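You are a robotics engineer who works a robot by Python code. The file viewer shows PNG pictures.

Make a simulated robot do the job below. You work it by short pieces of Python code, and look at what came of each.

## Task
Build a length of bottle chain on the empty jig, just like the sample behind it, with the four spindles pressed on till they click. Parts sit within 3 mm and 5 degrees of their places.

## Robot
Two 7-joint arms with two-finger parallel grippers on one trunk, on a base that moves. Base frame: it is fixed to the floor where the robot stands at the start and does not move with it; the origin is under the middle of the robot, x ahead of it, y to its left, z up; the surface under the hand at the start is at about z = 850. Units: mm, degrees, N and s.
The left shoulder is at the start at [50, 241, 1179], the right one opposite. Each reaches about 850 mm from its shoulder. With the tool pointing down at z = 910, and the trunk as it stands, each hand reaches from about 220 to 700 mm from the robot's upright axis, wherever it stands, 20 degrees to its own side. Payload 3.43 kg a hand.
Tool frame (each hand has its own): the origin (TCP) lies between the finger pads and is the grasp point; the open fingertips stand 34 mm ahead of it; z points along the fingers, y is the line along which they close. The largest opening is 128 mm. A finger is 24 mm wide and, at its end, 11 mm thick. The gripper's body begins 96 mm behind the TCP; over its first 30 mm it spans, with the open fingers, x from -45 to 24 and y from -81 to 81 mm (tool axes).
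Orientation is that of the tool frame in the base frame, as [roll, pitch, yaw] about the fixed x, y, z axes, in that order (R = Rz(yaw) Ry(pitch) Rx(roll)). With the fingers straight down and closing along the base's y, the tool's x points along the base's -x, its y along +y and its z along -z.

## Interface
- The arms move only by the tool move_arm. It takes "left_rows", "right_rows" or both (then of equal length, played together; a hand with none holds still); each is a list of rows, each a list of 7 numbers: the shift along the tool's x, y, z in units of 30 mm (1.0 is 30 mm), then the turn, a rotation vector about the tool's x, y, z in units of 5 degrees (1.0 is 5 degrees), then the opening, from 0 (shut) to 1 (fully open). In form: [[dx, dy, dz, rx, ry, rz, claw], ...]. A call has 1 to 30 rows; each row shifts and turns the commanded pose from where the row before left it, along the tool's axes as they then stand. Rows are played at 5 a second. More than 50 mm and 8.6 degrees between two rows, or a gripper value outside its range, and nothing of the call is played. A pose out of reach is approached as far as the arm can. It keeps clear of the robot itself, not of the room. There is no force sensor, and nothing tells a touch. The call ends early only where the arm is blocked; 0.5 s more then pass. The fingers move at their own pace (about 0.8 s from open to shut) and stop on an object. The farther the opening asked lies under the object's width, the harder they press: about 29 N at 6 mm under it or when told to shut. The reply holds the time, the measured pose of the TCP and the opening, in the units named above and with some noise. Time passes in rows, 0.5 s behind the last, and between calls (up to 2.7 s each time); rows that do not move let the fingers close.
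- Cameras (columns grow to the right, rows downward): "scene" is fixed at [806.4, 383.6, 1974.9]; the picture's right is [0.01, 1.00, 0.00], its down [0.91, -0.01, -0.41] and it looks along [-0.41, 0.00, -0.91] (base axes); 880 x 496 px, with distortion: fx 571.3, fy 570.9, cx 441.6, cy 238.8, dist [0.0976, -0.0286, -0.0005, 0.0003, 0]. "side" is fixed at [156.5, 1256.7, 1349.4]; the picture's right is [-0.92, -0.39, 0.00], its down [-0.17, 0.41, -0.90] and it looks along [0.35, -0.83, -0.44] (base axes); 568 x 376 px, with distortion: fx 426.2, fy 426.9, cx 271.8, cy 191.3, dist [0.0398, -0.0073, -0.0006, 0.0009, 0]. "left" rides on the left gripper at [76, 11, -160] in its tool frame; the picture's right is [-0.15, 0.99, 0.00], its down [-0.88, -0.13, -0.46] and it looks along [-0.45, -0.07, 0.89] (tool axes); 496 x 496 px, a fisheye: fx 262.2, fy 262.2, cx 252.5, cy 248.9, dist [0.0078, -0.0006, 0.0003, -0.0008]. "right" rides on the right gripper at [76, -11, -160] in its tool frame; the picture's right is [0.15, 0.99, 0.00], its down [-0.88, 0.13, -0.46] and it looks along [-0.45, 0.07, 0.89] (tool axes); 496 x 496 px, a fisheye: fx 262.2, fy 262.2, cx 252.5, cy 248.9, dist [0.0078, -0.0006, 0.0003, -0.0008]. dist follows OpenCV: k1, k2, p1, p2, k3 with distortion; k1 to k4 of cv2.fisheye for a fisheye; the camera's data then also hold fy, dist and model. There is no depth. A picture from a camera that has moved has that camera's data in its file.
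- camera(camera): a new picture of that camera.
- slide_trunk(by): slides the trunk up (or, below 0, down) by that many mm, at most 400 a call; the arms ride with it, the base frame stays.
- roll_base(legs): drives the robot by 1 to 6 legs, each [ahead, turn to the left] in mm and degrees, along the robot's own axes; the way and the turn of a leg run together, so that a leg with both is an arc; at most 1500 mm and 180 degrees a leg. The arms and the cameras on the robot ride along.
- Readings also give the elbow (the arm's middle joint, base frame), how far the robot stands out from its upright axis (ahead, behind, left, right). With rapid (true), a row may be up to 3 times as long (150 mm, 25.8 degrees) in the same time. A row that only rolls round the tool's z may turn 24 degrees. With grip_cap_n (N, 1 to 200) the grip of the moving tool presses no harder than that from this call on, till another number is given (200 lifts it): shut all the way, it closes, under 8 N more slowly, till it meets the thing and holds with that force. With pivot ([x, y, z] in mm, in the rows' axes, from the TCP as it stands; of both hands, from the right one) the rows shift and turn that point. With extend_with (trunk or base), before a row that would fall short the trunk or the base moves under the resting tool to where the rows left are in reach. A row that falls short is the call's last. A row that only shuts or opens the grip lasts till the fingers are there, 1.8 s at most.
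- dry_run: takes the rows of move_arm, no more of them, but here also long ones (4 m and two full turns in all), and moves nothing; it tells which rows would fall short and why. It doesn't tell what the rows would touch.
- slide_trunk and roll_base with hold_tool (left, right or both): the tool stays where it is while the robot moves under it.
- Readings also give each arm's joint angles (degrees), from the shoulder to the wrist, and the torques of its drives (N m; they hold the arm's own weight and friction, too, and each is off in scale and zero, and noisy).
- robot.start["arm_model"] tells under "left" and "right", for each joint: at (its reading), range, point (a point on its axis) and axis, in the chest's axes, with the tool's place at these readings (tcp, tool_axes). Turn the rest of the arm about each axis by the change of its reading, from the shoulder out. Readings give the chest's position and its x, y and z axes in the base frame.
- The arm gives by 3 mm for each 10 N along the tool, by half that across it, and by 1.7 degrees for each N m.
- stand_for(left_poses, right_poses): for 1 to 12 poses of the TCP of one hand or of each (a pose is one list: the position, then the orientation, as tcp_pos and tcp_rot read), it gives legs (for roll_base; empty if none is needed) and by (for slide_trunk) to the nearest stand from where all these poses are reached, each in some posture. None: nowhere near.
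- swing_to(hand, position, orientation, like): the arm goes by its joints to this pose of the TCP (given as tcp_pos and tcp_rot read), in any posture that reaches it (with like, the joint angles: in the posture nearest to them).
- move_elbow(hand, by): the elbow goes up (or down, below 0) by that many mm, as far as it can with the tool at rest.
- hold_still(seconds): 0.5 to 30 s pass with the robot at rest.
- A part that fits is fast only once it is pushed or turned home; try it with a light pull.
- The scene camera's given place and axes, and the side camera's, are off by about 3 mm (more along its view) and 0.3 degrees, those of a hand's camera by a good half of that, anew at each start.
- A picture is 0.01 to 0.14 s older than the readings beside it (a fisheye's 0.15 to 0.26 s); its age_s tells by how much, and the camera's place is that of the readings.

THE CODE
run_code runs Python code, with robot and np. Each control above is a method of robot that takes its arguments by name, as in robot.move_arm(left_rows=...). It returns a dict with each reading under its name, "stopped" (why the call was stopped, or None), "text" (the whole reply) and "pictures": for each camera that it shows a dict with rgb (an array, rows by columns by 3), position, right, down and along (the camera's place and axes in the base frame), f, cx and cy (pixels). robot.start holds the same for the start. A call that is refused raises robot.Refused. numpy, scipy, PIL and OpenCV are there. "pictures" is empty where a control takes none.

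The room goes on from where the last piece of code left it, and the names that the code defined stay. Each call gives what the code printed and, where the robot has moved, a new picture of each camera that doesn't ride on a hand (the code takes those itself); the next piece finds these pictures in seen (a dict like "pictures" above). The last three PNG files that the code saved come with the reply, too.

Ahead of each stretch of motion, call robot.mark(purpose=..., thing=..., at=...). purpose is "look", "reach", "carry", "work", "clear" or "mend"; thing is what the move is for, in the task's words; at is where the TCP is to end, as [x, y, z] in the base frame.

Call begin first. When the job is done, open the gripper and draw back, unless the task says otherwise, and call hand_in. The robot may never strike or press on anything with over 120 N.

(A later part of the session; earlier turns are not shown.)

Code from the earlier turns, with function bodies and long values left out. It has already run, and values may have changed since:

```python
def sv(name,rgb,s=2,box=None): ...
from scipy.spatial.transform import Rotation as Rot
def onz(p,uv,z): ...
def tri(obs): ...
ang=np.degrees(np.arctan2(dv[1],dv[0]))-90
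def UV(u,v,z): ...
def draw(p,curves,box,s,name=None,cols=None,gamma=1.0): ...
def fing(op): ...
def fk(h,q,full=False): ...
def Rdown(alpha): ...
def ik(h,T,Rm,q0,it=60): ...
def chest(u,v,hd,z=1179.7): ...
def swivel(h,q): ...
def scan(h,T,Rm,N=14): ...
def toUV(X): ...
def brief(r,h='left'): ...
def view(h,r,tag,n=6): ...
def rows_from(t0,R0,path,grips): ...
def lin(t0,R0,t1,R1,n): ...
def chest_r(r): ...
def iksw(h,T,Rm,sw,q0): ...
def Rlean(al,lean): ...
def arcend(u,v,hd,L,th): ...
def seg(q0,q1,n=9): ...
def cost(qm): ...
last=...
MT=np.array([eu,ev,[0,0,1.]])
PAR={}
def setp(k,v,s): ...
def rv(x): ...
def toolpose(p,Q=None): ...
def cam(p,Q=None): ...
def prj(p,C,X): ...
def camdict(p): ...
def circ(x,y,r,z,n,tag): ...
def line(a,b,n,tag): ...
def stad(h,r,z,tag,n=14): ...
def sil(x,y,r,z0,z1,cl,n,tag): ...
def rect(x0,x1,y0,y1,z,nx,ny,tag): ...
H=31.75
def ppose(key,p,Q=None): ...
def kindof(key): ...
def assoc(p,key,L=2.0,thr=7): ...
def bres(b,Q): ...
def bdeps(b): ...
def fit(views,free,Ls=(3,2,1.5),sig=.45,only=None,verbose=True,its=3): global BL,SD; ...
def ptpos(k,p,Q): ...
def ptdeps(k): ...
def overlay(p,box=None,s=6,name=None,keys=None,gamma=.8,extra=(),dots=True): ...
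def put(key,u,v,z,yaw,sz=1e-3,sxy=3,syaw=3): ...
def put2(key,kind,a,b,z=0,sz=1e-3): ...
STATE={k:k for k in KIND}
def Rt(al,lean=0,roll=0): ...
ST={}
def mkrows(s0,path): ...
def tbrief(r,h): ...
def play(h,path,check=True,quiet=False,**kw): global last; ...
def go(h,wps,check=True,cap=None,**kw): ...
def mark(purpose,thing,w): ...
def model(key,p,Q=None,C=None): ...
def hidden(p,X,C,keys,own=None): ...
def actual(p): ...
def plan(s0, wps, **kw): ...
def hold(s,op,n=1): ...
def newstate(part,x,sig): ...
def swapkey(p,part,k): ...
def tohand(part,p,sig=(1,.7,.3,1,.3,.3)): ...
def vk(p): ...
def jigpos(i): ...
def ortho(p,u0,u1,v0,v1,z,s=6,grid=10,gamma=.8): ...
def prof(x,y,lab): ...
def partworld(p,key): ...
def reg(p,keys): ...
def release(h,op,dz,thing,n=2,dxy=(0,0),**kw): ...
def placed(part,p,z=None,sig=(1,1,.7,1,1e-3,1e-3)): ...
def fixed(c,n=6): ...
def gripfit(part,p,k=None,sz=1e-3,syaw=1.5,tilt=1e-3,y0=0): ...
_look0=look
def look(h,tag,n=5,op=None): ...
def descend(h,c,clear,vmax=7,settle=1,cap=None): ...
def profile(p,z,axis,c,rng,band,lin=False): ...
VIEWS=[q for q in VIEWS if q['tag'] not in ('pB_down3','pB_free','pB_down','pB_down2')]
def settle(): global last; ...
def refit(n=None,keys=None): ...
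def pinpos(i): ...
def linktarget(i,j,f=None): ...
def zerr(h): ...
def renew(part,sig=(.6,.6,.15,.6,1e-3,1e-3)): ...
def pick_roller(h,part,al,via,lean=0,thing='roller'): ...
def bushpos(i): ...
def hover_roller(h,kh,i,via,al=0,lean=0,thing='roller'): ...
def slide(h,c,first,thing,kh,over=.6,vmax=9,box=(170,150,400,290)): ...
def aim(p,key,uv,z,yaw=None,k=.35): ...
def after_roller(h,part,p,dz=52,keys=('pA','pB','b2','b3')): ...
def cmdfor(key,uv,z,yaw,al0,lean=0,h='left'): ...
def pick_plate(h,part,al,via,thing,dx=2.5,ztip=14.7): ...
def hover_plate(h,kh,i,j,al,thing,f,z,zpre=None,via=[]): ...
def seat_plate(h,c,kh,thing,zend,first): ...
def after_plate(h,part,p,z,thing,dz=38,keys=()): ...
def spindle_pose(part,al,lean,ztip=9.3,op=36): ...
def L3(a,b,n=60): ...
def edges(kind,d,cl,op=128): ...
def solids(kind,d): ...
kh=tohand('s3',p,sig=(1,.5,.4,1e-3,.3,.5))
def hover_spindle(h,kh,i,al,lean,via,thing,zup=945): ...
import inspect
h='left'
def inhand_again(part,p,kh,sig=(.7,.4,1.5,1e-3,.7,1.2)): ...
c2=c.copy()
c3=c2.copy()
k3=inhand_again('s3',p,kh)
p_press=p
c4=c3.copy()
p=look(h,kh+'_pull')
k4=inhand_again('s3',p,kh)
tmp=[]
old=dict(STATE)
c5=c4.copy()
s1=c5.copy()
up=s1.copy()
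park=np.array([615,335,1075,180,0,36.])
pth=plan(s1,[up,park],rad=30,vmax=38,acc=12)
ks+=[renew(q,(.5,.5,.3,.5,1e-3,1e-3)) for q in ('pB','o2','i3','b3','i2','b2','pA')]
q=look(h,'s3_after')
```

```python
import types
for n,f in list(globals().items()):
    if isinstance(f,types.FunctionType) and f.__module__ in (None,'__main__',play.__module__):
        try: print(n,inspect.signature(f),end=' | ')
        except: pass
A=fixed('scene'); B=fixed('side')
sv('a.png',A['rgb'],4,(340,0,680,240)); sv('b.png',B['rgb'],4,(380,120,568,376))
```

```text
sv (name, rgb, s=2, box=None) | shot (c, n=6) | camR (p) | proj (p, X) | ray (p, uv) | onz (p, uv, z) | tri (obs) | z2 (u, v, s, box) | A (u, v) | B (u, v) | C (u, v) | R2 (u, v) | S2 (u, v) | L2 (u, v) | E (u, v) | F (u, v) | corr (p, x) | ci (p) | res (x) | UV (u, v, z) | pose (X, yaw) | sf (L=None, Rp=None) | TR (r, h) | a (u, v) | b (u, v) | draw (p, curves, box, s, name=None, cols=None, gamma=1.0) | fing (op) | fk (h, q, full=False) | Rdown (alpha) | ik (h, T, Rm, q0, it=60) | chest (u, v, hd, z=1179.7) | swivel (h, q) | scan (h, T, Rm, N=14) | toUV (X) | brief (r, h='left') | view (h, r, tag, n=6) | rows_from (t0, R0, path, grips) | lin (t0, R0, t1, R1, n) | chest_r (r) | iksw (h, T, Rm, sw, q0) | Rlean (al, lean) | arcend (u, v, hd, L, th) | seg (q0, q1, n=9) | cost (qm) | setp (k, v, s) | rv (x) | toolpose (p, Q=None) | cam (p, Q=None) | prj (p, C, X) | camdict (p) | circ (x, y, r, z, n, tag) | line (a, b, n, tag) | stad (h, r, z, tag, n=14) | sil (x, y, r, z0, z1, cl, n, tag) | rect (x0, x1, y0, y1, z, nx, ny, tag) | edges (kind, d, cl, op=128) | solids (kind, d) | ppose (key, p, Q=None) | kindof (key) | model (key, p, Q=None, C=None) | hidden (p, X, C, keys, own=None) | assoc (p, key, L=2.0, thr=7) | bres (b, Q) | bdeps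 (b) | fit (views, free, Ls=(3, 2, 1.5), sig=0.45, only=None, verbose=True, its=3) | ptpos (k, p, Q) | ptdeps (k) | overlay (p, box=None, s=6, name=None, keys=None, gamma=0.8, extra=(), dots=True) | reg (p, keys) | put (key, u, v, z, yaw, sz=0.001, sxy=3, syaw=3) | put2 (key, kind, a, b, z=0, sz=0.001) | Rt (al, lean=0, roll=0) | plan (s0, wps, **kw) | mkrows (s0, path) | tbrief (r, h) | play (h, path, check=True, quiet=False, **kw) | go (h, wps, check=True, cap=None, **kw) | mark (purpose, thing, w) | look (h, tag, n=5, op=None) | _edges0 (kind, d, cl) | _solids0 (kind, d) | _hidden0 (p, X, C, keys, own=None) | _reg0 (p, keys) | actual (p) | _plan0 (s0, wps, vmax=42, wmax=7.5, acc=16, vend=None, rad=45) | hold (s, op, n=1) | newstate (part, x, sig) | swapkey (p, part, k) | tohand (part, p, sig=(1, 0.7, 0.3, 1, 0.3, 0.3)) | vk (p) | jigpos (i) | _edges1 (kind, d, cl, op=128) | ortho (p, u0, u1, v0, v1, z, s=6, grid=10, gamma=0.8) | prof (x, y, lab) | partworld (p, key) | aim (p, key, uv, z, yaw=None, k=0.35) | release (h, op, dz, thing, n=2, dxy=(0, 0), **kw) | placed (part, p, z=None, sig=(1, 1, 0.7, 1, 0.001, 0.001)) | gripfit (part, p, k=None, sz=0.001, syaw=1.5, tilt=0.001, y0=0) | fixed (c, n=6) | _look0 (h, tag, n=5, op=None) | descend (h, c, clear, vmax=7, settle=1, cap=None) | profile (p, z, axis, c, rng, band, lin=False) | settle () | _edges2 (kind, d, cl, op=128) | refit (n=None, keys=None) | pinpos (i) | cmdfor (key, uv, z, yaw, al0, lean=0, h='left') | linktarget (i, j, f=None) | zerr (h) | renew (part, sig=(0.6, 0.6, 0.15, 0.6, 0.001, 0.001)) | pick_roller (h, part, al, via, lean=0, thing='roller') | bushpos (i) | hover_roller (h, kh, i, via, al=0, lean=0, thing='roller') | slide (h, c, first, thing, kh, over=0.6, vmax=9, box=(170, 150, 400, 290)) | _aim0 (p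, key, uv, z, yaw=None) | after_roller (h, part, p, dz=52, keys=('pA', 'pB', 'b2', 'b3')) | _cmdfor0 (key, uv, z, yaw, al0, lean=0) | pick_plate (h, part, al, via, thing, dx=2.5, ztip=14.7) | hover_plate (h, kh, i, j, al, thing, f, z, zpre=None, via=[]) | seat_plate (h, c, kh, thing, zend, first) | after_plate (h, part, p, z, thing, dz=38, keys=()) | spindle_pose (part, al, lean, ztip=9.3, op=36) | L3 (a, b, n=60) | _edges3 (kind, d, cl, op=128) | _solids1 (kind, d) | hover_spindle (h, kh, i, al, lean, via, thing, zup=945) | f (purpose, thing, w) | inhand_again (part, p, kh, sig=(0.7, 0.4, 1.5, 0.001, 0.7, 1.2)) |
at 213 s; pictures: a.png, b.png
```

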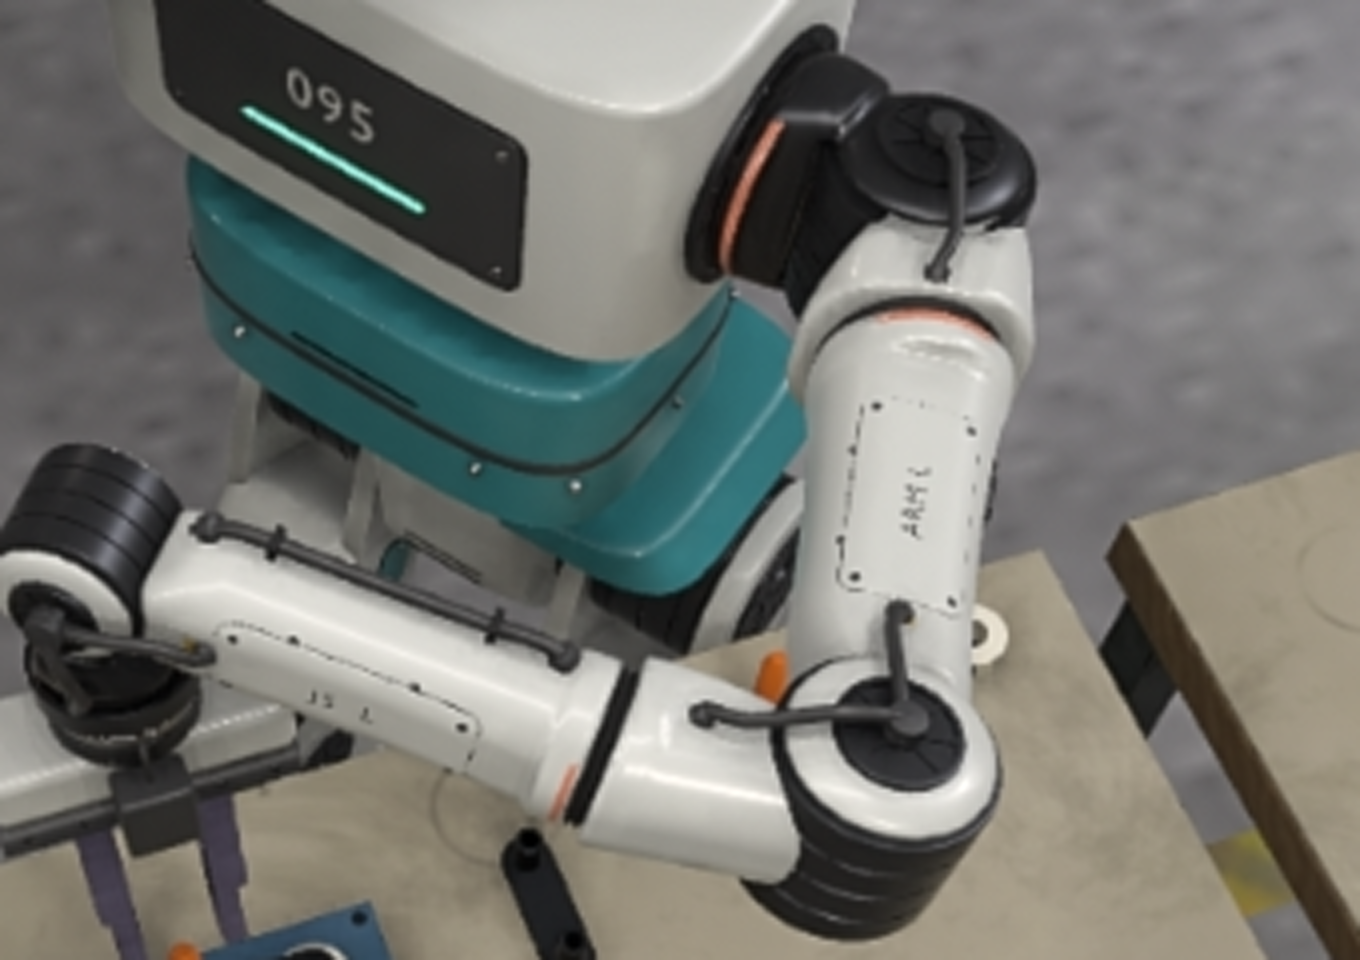

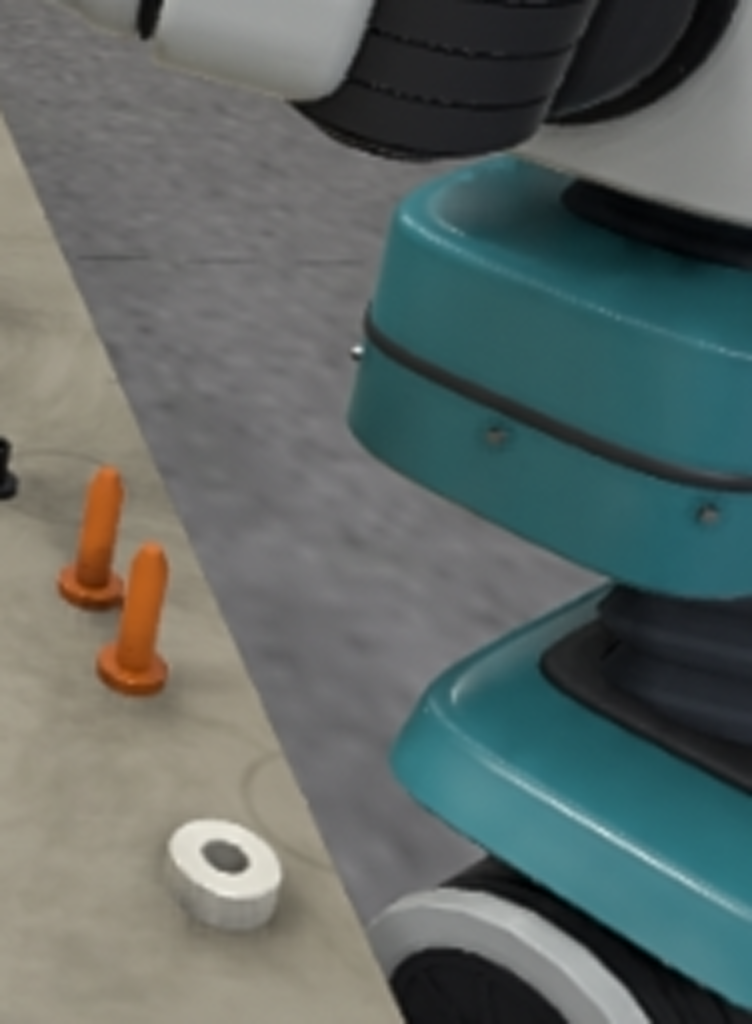

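```python
SA,SB=A,B
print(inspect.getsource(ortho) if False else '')
cs=camdict(SA); cd=camdict(SB)
print(type(cs), list(cs.keys()) if isinstance(cs,dict) else '')
xy=last['robot x, y, heading']; ax=toUV(np.array([xy[0],xy[1],0.])); print('axis',ax,'heading',xy[2]-ang)
for nm,a_,b_ in [('deck corner',(505,147),(479,311)),('waist corner',(478,133),(468,226))]:
    X=tri([(SA,a_),(SB,b_)]); X=X[0] if isinstance(X,tuple) else X; U=toUV(X); print(nm,U,np.linalg.norm(U[:2]-ax[:2]))
for k in ('scene','side'):
    sv(k+'0.png',robot.start['pictures'][k]['rgb'],2)
print(robot.start['stands out'])
```

```text
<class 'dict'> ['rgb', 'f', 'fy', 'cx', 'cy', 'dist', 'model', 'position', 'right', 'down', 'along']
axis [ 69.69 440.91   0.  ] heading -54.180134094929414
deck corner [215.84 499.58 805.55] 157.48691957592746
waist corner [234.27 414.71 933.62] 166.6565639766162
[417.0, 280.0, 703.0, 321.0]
at 213 s; pictures: scene0.png, side0.png
```

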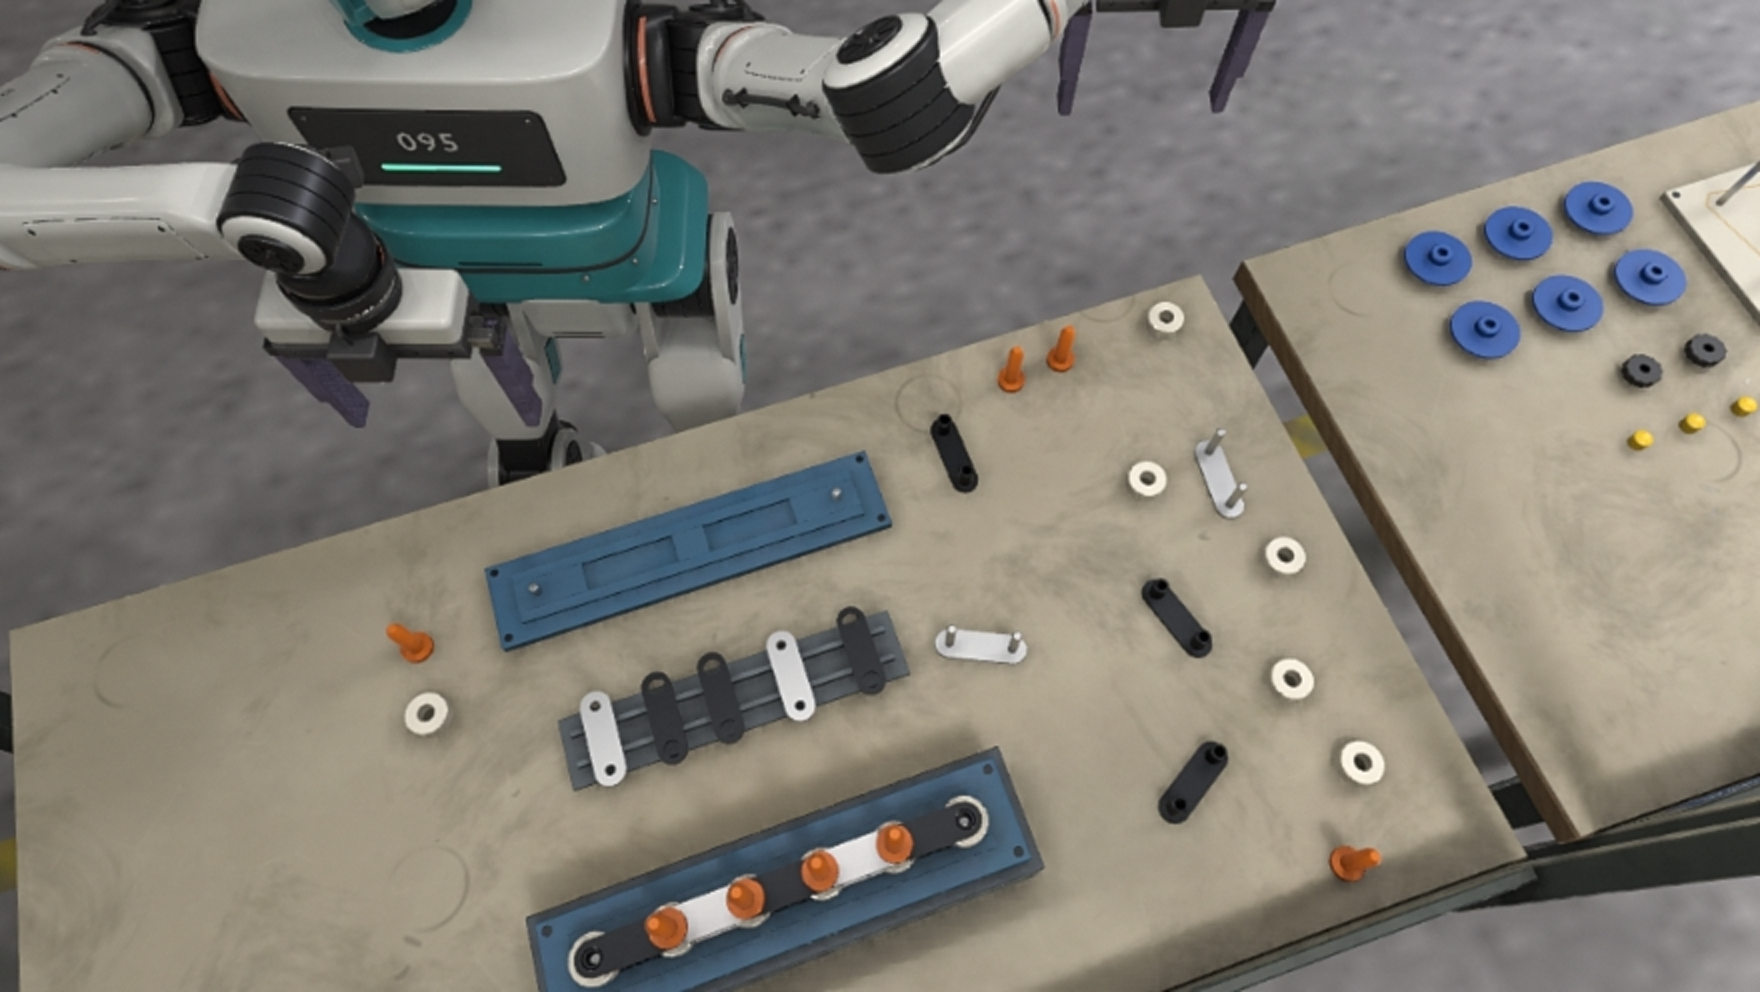

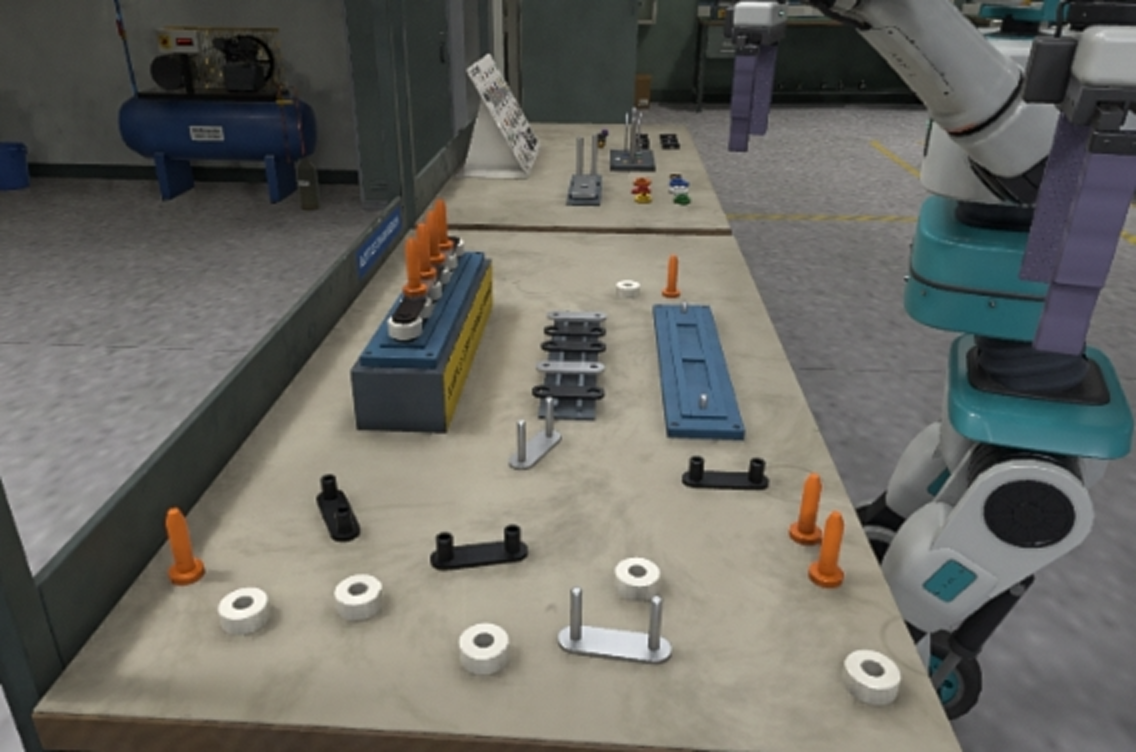

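```python
S0=robot.start['pictures']['scene']; D0=robot.start['pictures']['side']
sv('a.png',S0['rgb'],7,(220,90,400,260)); sv('b.png',D0['rgb'],7,(410,190,568,376))
for nm,a_,b_ in [('patch',(371,177.5),(475,290)),('hip',(365,131),(515,256))]:
    print(nm,tri([(S0,a_),(D0,b_)]))
```

```text
patch (array([ 11.93, 196.79, 606.87]), [array([0.4, 1.6]), array([ 1.7, -0.6])])
hip (array([-54.29, 192.47, 731.45]), [array([0.3, 1.4]), array([ 1.5, -0.6])])
at 213 s; pictures: a.png, b.png
```

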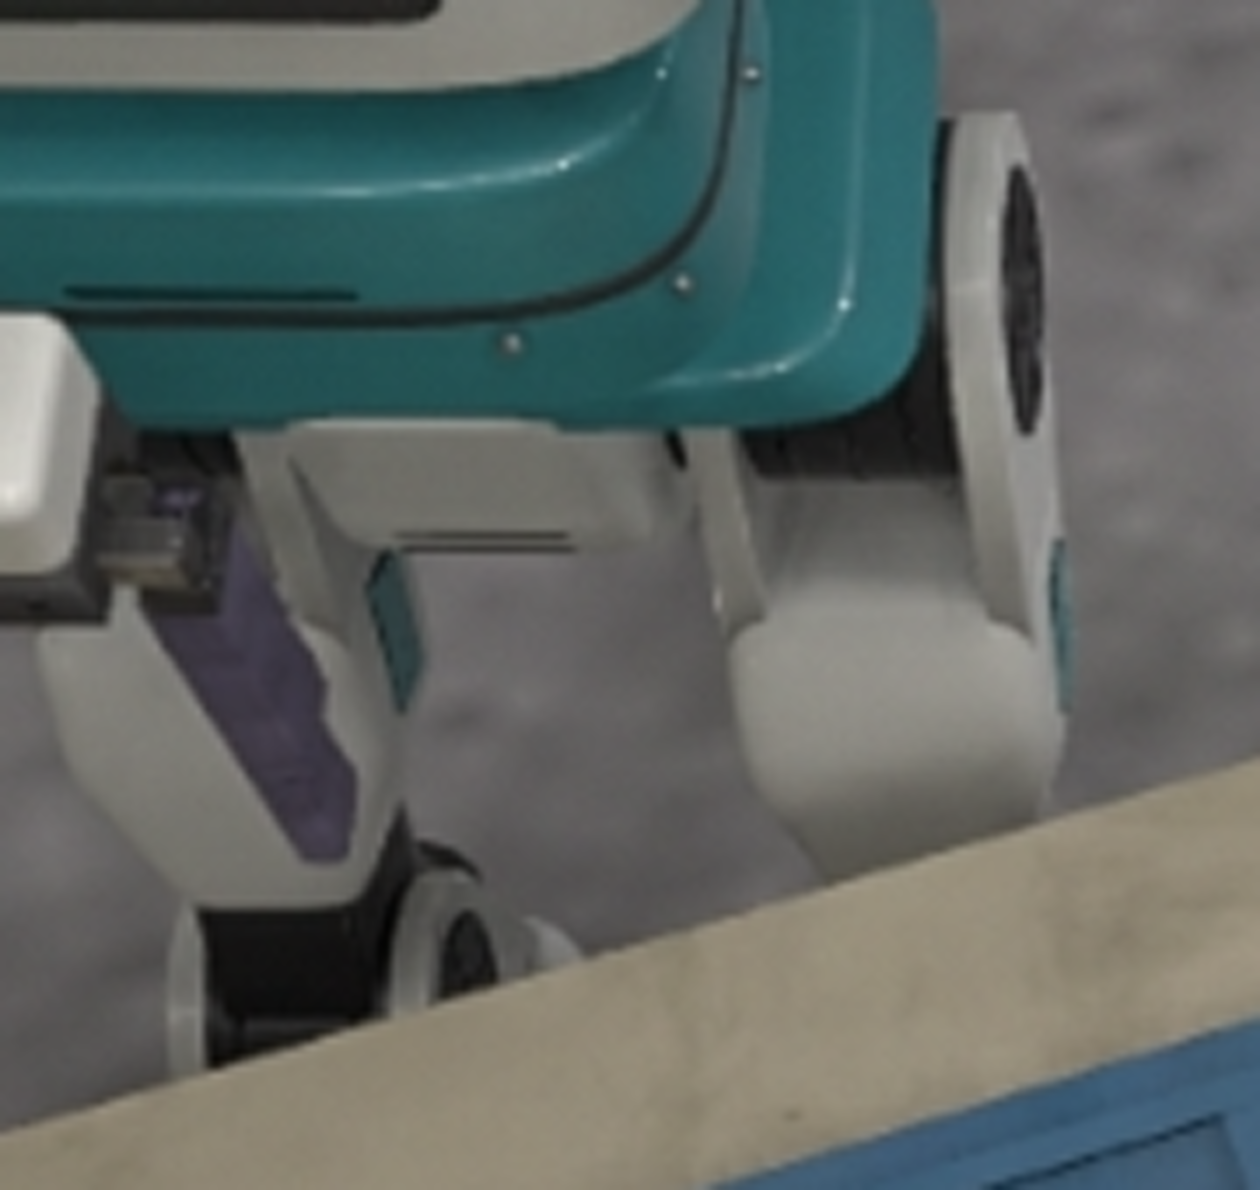

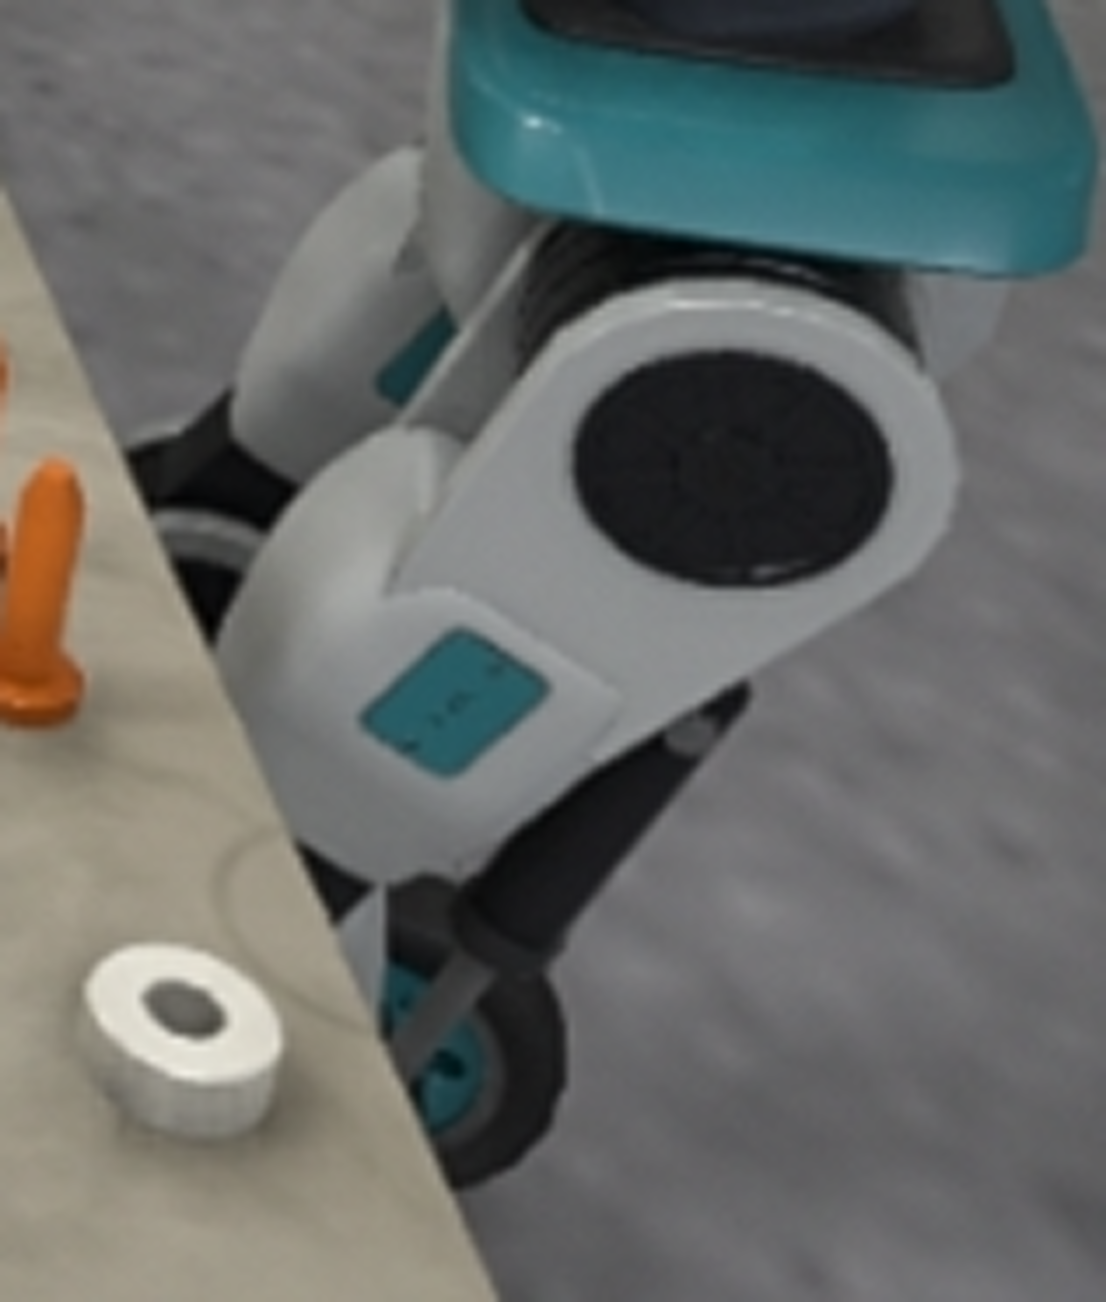

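```python
print(tri([(S0,(286.9,227.9)),(D0,(436,276))]))
for z in (400,430,460): print(z,onz(S0,(286.9,227.9),z),onz(S0,(245,236),z))
print(onz(D0,(472,343),80))
print(robot.start['robot x, y, heading'],robot.start['chest position'])
```

```text
(array([ 96.52, -59.43, 450.48]), [array([1.3, 3.6]), array([ 3.2, -1.2])])
400 [[ 60.96 -79.11 400.  ]] [[  87.09 -200.05  400.  ]]
430 [[ 75.16 -70.3  430.  ]] [[ 100.79 -188.93  430.  ]]
460 [[ 89.36 -61.48 460.  ]] [[ 114.49 -177.82  460.  ]]
[[ -71.9  -197.57   80.  ]]
[0.6, 0.3, -0.3] [-0.7, 0.8, 1179.7]
at 213 s; pictures: none, as the robot has not moved
```

```python
def solve(h,hd,u,v,z,al,lean,sw,q0,ax=(69.7,440.9),cz=1178):
    cp,cR=chest(ax[0],ax[1],hd,cz); T=cR.T@(UV(u,v,z)-cp); Rm=cR.T@MT.T@Rt(al,lean)
    q,e=iksw(h,T,Rm,sw,q0); t,r,pts,axs=fk(h,q,True); el=toUV(cp+cR@pts[3]); return q,e,el
q0=np.array(last['right_joint angles']); print(swivel('right',q0), swivel('left',np.array(last['left_joint angles'])))
tasks=[('b1',382,345,890,90),('b1',382,345,890,270),('b1put',427,-78,910,0),('b1put',427,-78,910,180),('r1',338,628,886,180),('r1',338,628,886,270),('r2put',427,-46,910,180),('r2put',427,-46,910,90),
('rR',512,-234,886,180),('rR',512,-234,886,90),('i1',592,-21,899,180),('i1',592,-21,899,0),('i1put',427,-78,925,90),('i1put',427,-78,925,270),('s2',342,500,893,180),('s1',348,438,893,180),('sR',439,-235,893,180),('sput',427,81,945,180)]
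for hd in (12,):
  for nm,u,v,z,al in tasks:
    qq=q0.copy(); qq[6]=0
    q,e,el=solve('right',hd,u,v,z,al,0,80,qq); print(hd,nm,al,np.round(q),'%.1f'%e,np.round(el))
```

```text
82.28305753084297 90.09652503684964
12 b1 90 [  96.   46. -109.  138.  -98.   77.   14.] 0.0 [ 436.   58. 1197.]
12 b1 270 [  93.   47. -106.  138.  -99.   80. -166.] 0.0 [ 434.   55. 1184.]
12 b1put 0 [ 84. 113. -92. 108. -90.  82.   7.] 0.0 [ 130.  -93. 1188.]
12 b1put 180 [  82.  113.  -91.  108.  -90.   81. -172.] 4.0 [ 131.  -93. 1192.]
12 r1 180 [  92.  -11. -102.   93.  -89.   78.  -64.] 0.0 [ 446.  355. 1185.]
12 r1 270 [  92.  -11. -102.   93.  -89.   78. -154.] 0.0 [ 446.  355. 1185.]
12 r2put 180 [  76.  112.  -87.  113.  -89.   79. -167.] 0.0 [ 136.  -92. 1203.]
12 r2put 90 [ 82. 112. -90. 113. -90.  81. -77.] 0.0 [ 134.  -93. 1193.]
12 rR 180 [  35.  101.  -59.   83.  -90.   66. -172.] 92.6 [ 218.  -89. 1217.]
12 rR 90 [  68.   89.  -81.   51.  -82.   80. -117.] 0.0 [ 257.  -82. 1172.]
12 i1 180 [ 101.   81. -110.   82.  -87.   80. -167.] 0.0 [ 299.  -67. 1184.]
12 i1 0 [ 104.   80. -115.   82.  -86.   80.   13.] 0.0 [ 299.  -66. 1187.]
12 i1put 90 [ 82. 113. -88. 108. -89.  84. -83.] 0.0 [ 128.  -92. 1193.]
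12 i1put 270 [ 116.   79. -147.  144. -126.   93. -172.] 251.2 [ 300.  -66. 1193.]
12 s2 180 [  94.   11. -103.  121.  -93.   77.  -58.] 0.0 [ 478.  240. 1196.]
12 s1 180 [  93.   23. -104.  131.  -96.   79.  -60.] 0.0 [ 476.  173. 1190.]
12 sR 180 [  49.  110.  -76.   93.  -90.   63. -172.] 90.7 [ 168.  -89. 1240.]
12 sput 180 [  63.  104.  -67.  131.  -87.   84. -141.] 0.0 [ 184.  -93. 1212.]
at 213 s; pictures: none, as the robot has not moved
```

```python
park=np.array([612,335,1075,200,0,36.])
mark('clear','spindle',park)
r=go('left',[park],vmax=42)
robot.mark(purpose='reach',thing='bush link',at=[float(x) for x in UV(402,368,1160)])
last=robot.roll_base(legs=[[0,65]]); print(last['text'])
brief(last,'left'); brief(last,'right')
```

```text
left t=214.9 uvz [ 611.92  334.64 1076.1 ] err [-0.08 -0.36  1.1 ] al -160.28 tilt [-0.  0.] open 36.0 q [104, 72, -81, 106, 100, -110, 110] chest z 1178.2 stopped None
time_s: 218.2
left_tcp_pos: [91.2, 965.1, 1075.6]
left_tcp_rot: [-179.8, 0.1, -76.9]
left_opening: 36.0
left_joint angles: [103.5, 72.0, -81.2, 105.8, 100.3, -109.4, 109.9]
left_joint torques: [9.26, -2.23, 5.26, -1.32, -0.04, -0.04, 0.11]
left_elbow: [-191.0, 979.8, 1204.3]
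right_tcp_pos: [262.5, 472.5, 1160.9]
right_tcp_rot: [179.9, 0.2, -176.9]
right_opening: 128.1
right_joint angles: [123.0, 38.5, -81.8, 116.2, -53.5, 102.8, -70.3]
right_joint torques: [9.77, -0.93, 4.65, -2.75, -0.01, 0.06, -0.05]
right_elbow: [361.1, 197.9, 1318.4]
trunk travel left (down, up): [-349.0, 52.0]
robot x, y, heading: [-74.6, 439.3, 29.0]
stands out: [470.0, 280.0, 593.0, 480.0]
chest position: [-72.5, 438.3, 1178.2]
chest axes: [[0.8747, 0.4847, -0.0001], [-0.4847, 0.8747, 0.0003], [0.0002, -0.0002, 1.0]]
left t 218.2 uvz [ 395.5   885.05 1075.6 ] alpha -95.58 zaxis [0.21 0.08] open 36.0 q [103.5, 72.0, -81.2, 105.8, 100.3, -109.4, 109.9] stopped None
right t 218.2 uvz [ 400.01  363.53 1160.9 ] alpha 164.42 zaxis [0.22 0.04] open 128.1 q [123.0, 38.5, -81.8, 116.2, -53.5, 102.8, -70.3] stopped None
at 218 s; pictures: scene, side
```

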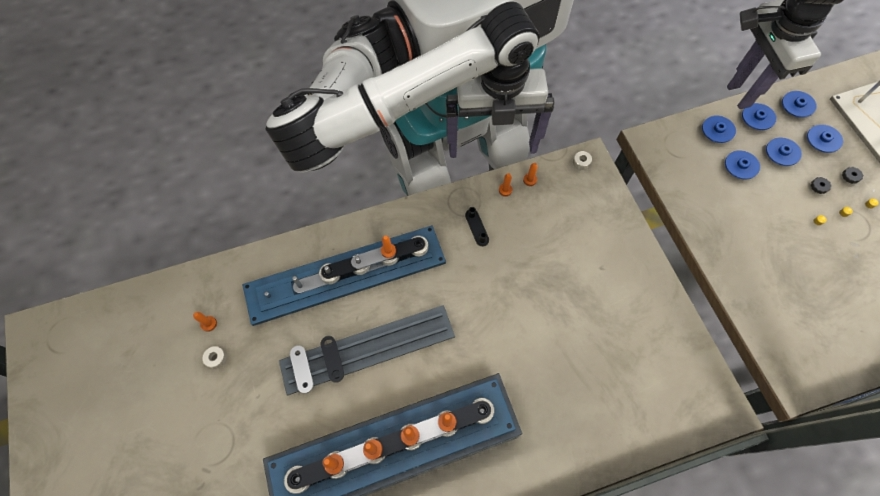

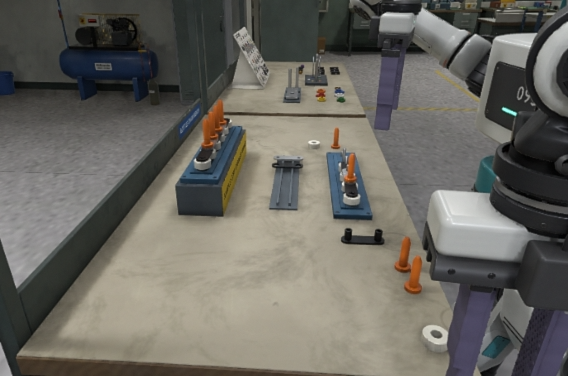

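```python
h='right'
ST['left']=np.array([395.5,885.05,1075.6,-95.5,0,36.])
ST['right']=np.array([400.0,363.5,1160.9,164.4,0,128.])
print(PAR['m_right'],SD.get('m_right'),PAR['m_left'],SD.get('m_left'))
print([(v['hand'],v['id']) for v in VIEWS if v['hand']=='right'],len(VIEWS))
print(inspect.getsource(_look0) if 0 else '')
p=look(h,'right_start'); fit([p],[vk(p)],Ls=(4,3,2,1.5)); print(actual(p)); overlay(p,(0,0,496,400),3,'a.png',gamma=.8)
```

```text
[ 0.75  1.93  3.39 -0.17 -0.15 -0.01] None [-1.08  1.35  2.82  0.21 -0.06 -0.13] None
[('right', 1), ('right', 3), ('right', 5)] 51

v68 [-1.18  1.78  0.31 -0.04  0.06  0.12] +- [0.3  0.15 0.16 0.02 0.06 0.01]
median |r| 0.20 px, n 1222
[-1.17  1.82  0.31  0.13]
at 218 s; pictures: a.png
```

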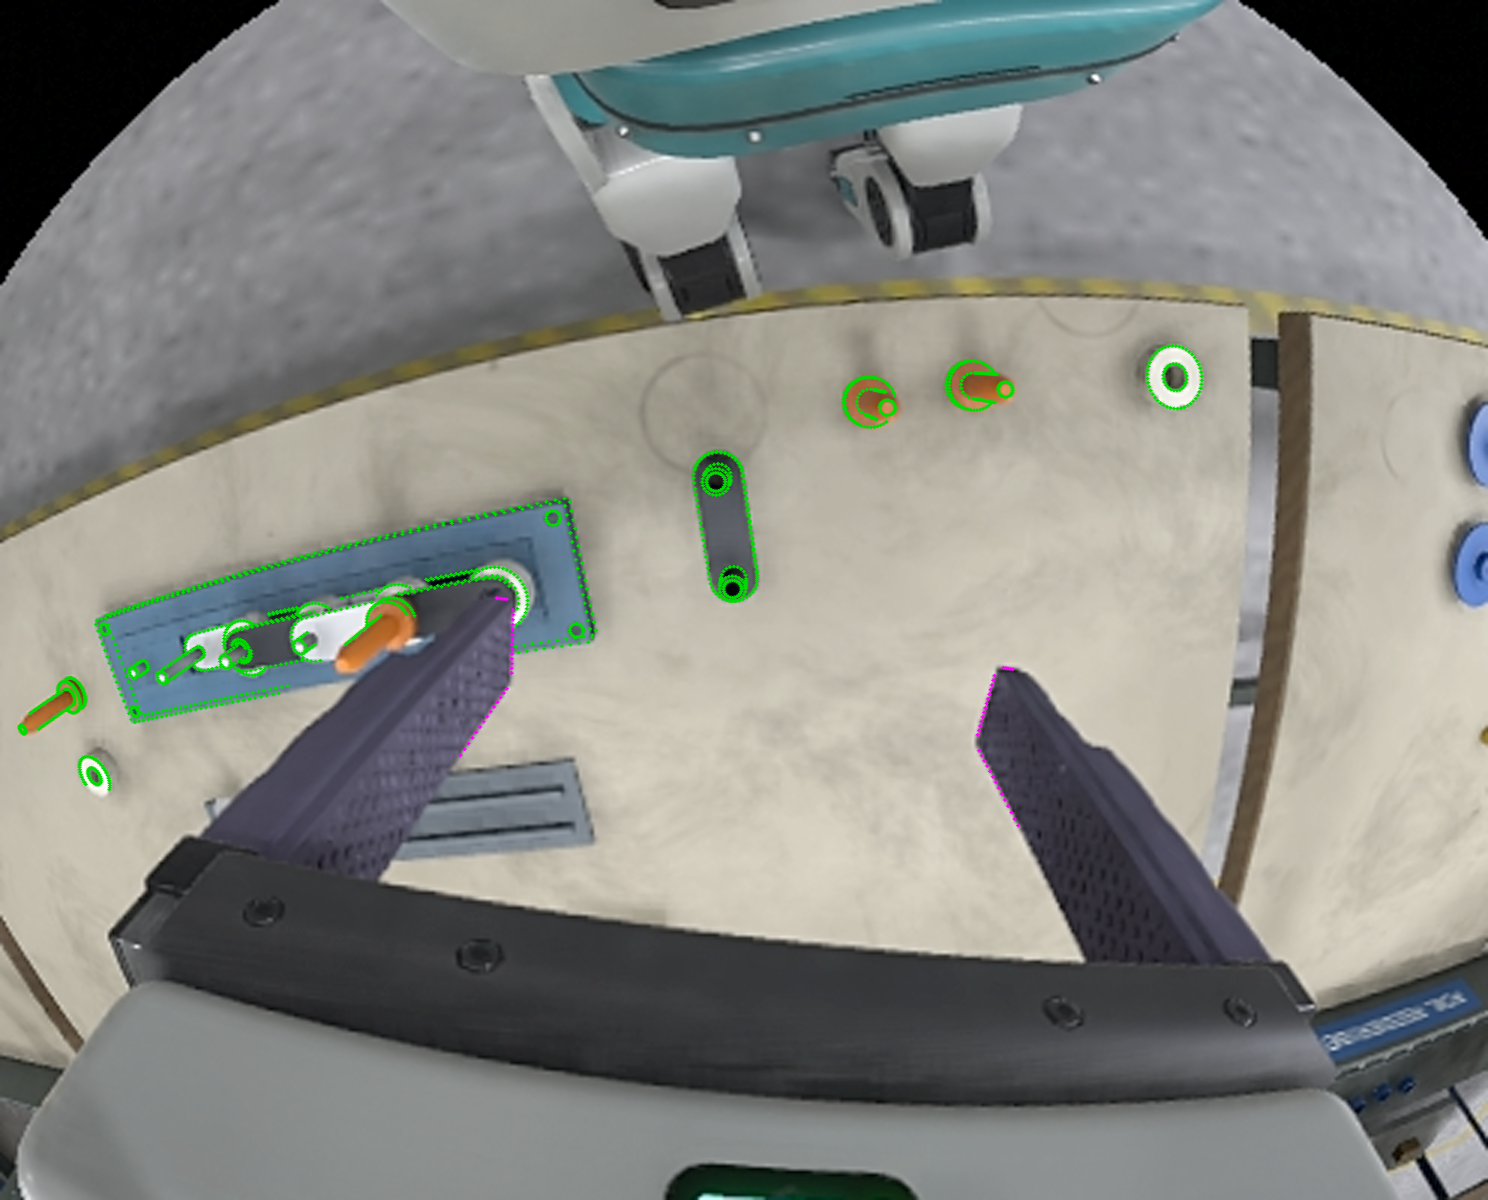

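```python
refit(keys=['m_right','b1','s1','s2','r1'])
x=PAR['b1']; a_=np.radians(x[3]); d=np.array([np.cos(a_),np.sin(a_)]); d*=np.sign(d[0]); g=x[:2]-H*d; alb=90+np.degrees(np.arctan2(d[1],d[0])); print(g,alb)
hd=last['robot x, y, heading'][2]-ang
q0=np.array(last['right_joint angles']); qq=q0.copy(); qq[6]=0
q1,e,el=solve('right',hd,g[0],g[1],985,alb,0,80,qq); print(q1,e,el)
cp,cR=chest_r(last)
for s in np.linspace(0,1,7):
    t,Rm=fk('right',q0+(q1-q0)*s); print(np.round(toUV(cp+cR@t)),np.round(np.degrees(toUV(cR@Rm[:,2])[:2]),1))
```

```text
median |r| 0.13 px, n 44359
m_right [ 0.76  1.94  3.39 -0.16 -0.15 -0.02] [0.18 0.19 0.16 0.05 0.05 0.04]
b1 [414.2  345.79   0.     0.76   0.     0.  ] [0.09 0.08 0.   0.04 0.   0.  ]
s1 [348.3  437.91   0.     0.     0.     0.  ] [0.11 0.1  0.   0.   0.   0.  ]
s2 [342.35 499.84   0.     0.     0.     0.  ] [0.13 0.12 0.   0.   0.   0.  ]
r1 [337.53 627.98   0.     0.     0.     0.  ] [0.16 0.14 0.   0.   0.   0.  ]
[382.45 345.37] 90.76490305728535
[108.57  45.6  -98.62 137.04 -77.65  83.88   9.36] 7.133201564486425e-12 [ 415.68   47.76 1248.73]
[ 400.  364. 1161.] [ 0.2 -0. ]
[ 407.  362. 1130.] [ 0.7 -0.5]
[ 410.  359. 1099.] [ 1.1 -0.9]
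[ 410.  355. 1068.] [ 1.2 -1. ]
[ 405.  351. 1039.] [ 1.1 -0.9]
[ 397.  347. 1011.] [ 0.7 -0.6]
[384. 343. 985.] [-0.  0.]
at 218 s; pictures: none, as the robot has not moved
```

```python
w=np.array([g[0],g[1],985,alb,0,128.])
Rb=MT.T@Rt(alb,0); rpy=Rot.from_matrix(Rb).as_euler('xyz',degrees=True)
wg=np.array([g[0],g[1],848.85+7.7+34,alb,0,32.])
mark('reach','bush link',wg)
last=robot.swing_to(hand='right',position=[float(v) for v in UV(*w[:3])],orientation=[float(v) for v in rpy],like=[float(v) for v in q1]); ST['right']=w.copy(); brief(last,'right')
p=look(h,'b1_above'); fit([p],[vk(p)],Ls=(4,3,2,1.5)); print(actual(p)); overlay(p,(60,80,440,330),4,'a.png',gamma=.8)
```

```text
right t 220.4 uvz [382.69 345.11 985.8 ] alpha 90.62 zaxis [-0.   0.2] open 128.1 q [106.4, 45.3, -96.2, 137.0, -78.2, 85.4, 10.4] stopped None
v69 [-0.57  0.41 -0.29  0.14 -0.03  0.29] +- [0.17 0.15 0.15 0.06 0.07 0.03]
median |r| 0.20 px, n 452
[-0.33  0.15  0.51  0.14]
at 220 s; pictures: scene, side, a.png
```

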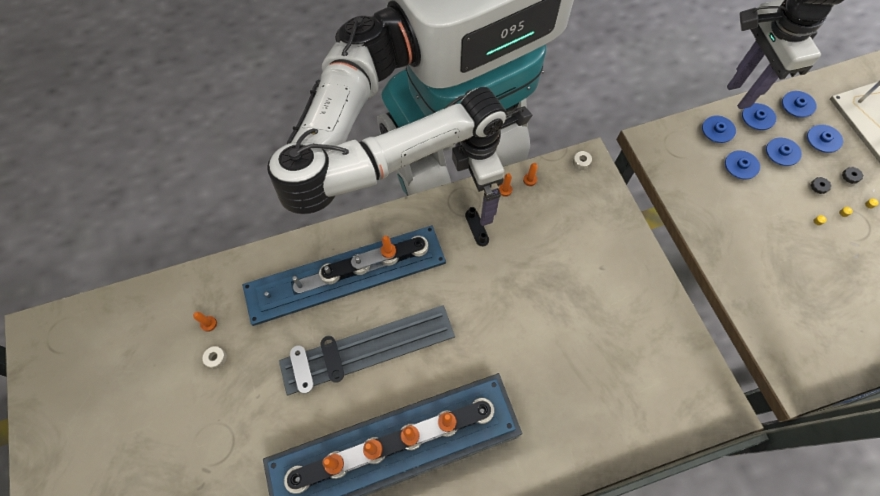

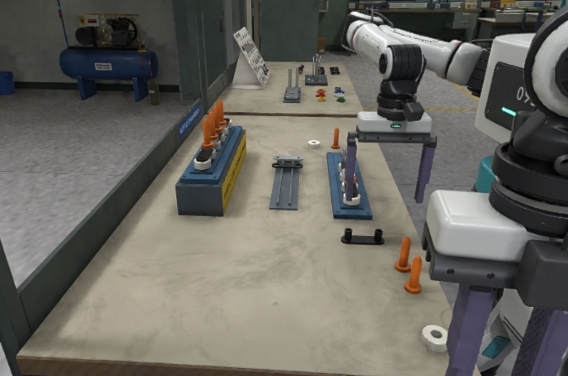

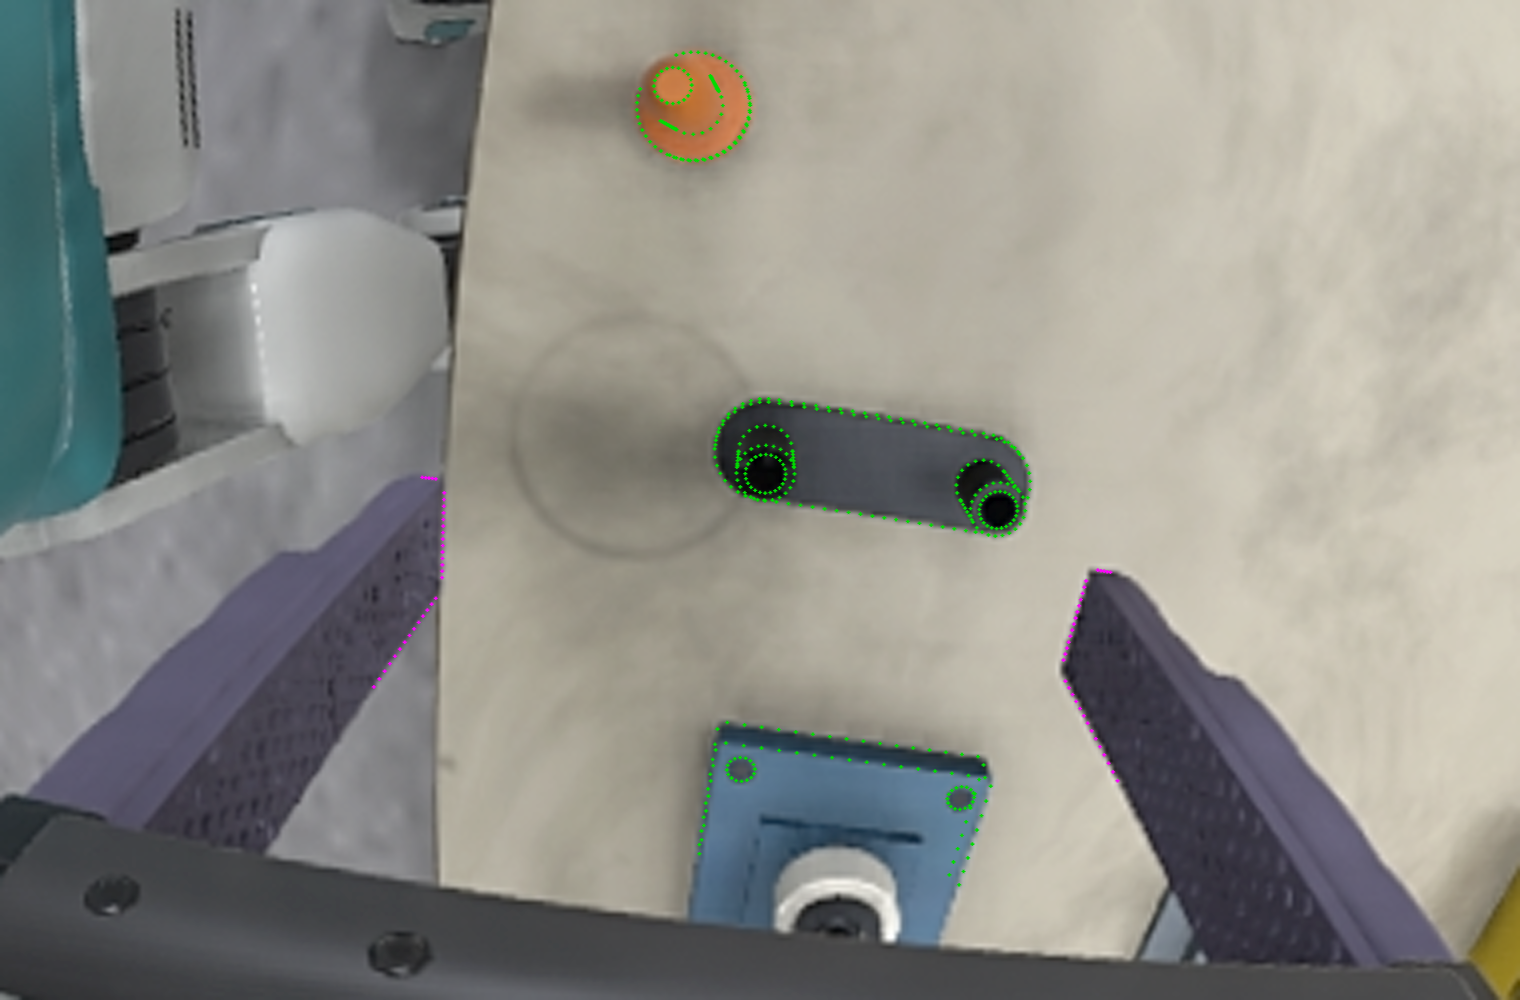

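```python
path=plan(ST[h],[wg],vmax=13,acc=7); print(len(path),path[:,[2,5]].T)
r=play(h,np.vstack([path,hold(wg,32),hold(wg,0)]))
p=look(h,'b1_grip'); k=gripfit('b1',p,y0=H,syaw=3,sz=.2,tilt=.3)
overlay(p,(190,170,400,310),6,'b.png',gamma=.6)
kh=tohand('b1',p,sig=(1,.5,.3,3,.6,.6))
```

```text
10 [[981.53 971.91 959.69 947.48 935.26 923.04 910.82 899.83 893.03 890.55]
 [ 32.    32.    32.    32.    32.    32.    32.    32.    32.    32.  ]]
right t=223.4 uvz [383.3  346.59 890.9 ] err [0.85 1.22 0.35] al 90.82 tilt [0. 0.] open 15.6 q [94, 44, -106, 136, -98, 79, 13] chest z 1177.9 stopped None
median |r| 0.32 px, n 146
v70 [-1.23 -0.6  -0.45  0.03  0.03 -0.03] +- [0.16 0.1  0.29 0.07 0.08 0.07]
b1@1 [413.74 346.17  -0.01   0.74  -0.17   0.03] +- [0.23 0.19 0.19 0.15 0.21 0.22]
median |r| 0.21 px, n 271
actual-cmd [-0.39  0.62 -0.1   0.04]
in hand b1@2@h [ -0.29  31.7   41.22 -90.07  -0.02   0.2 ]
at 223 s; pictures: scene, side, b.png
```

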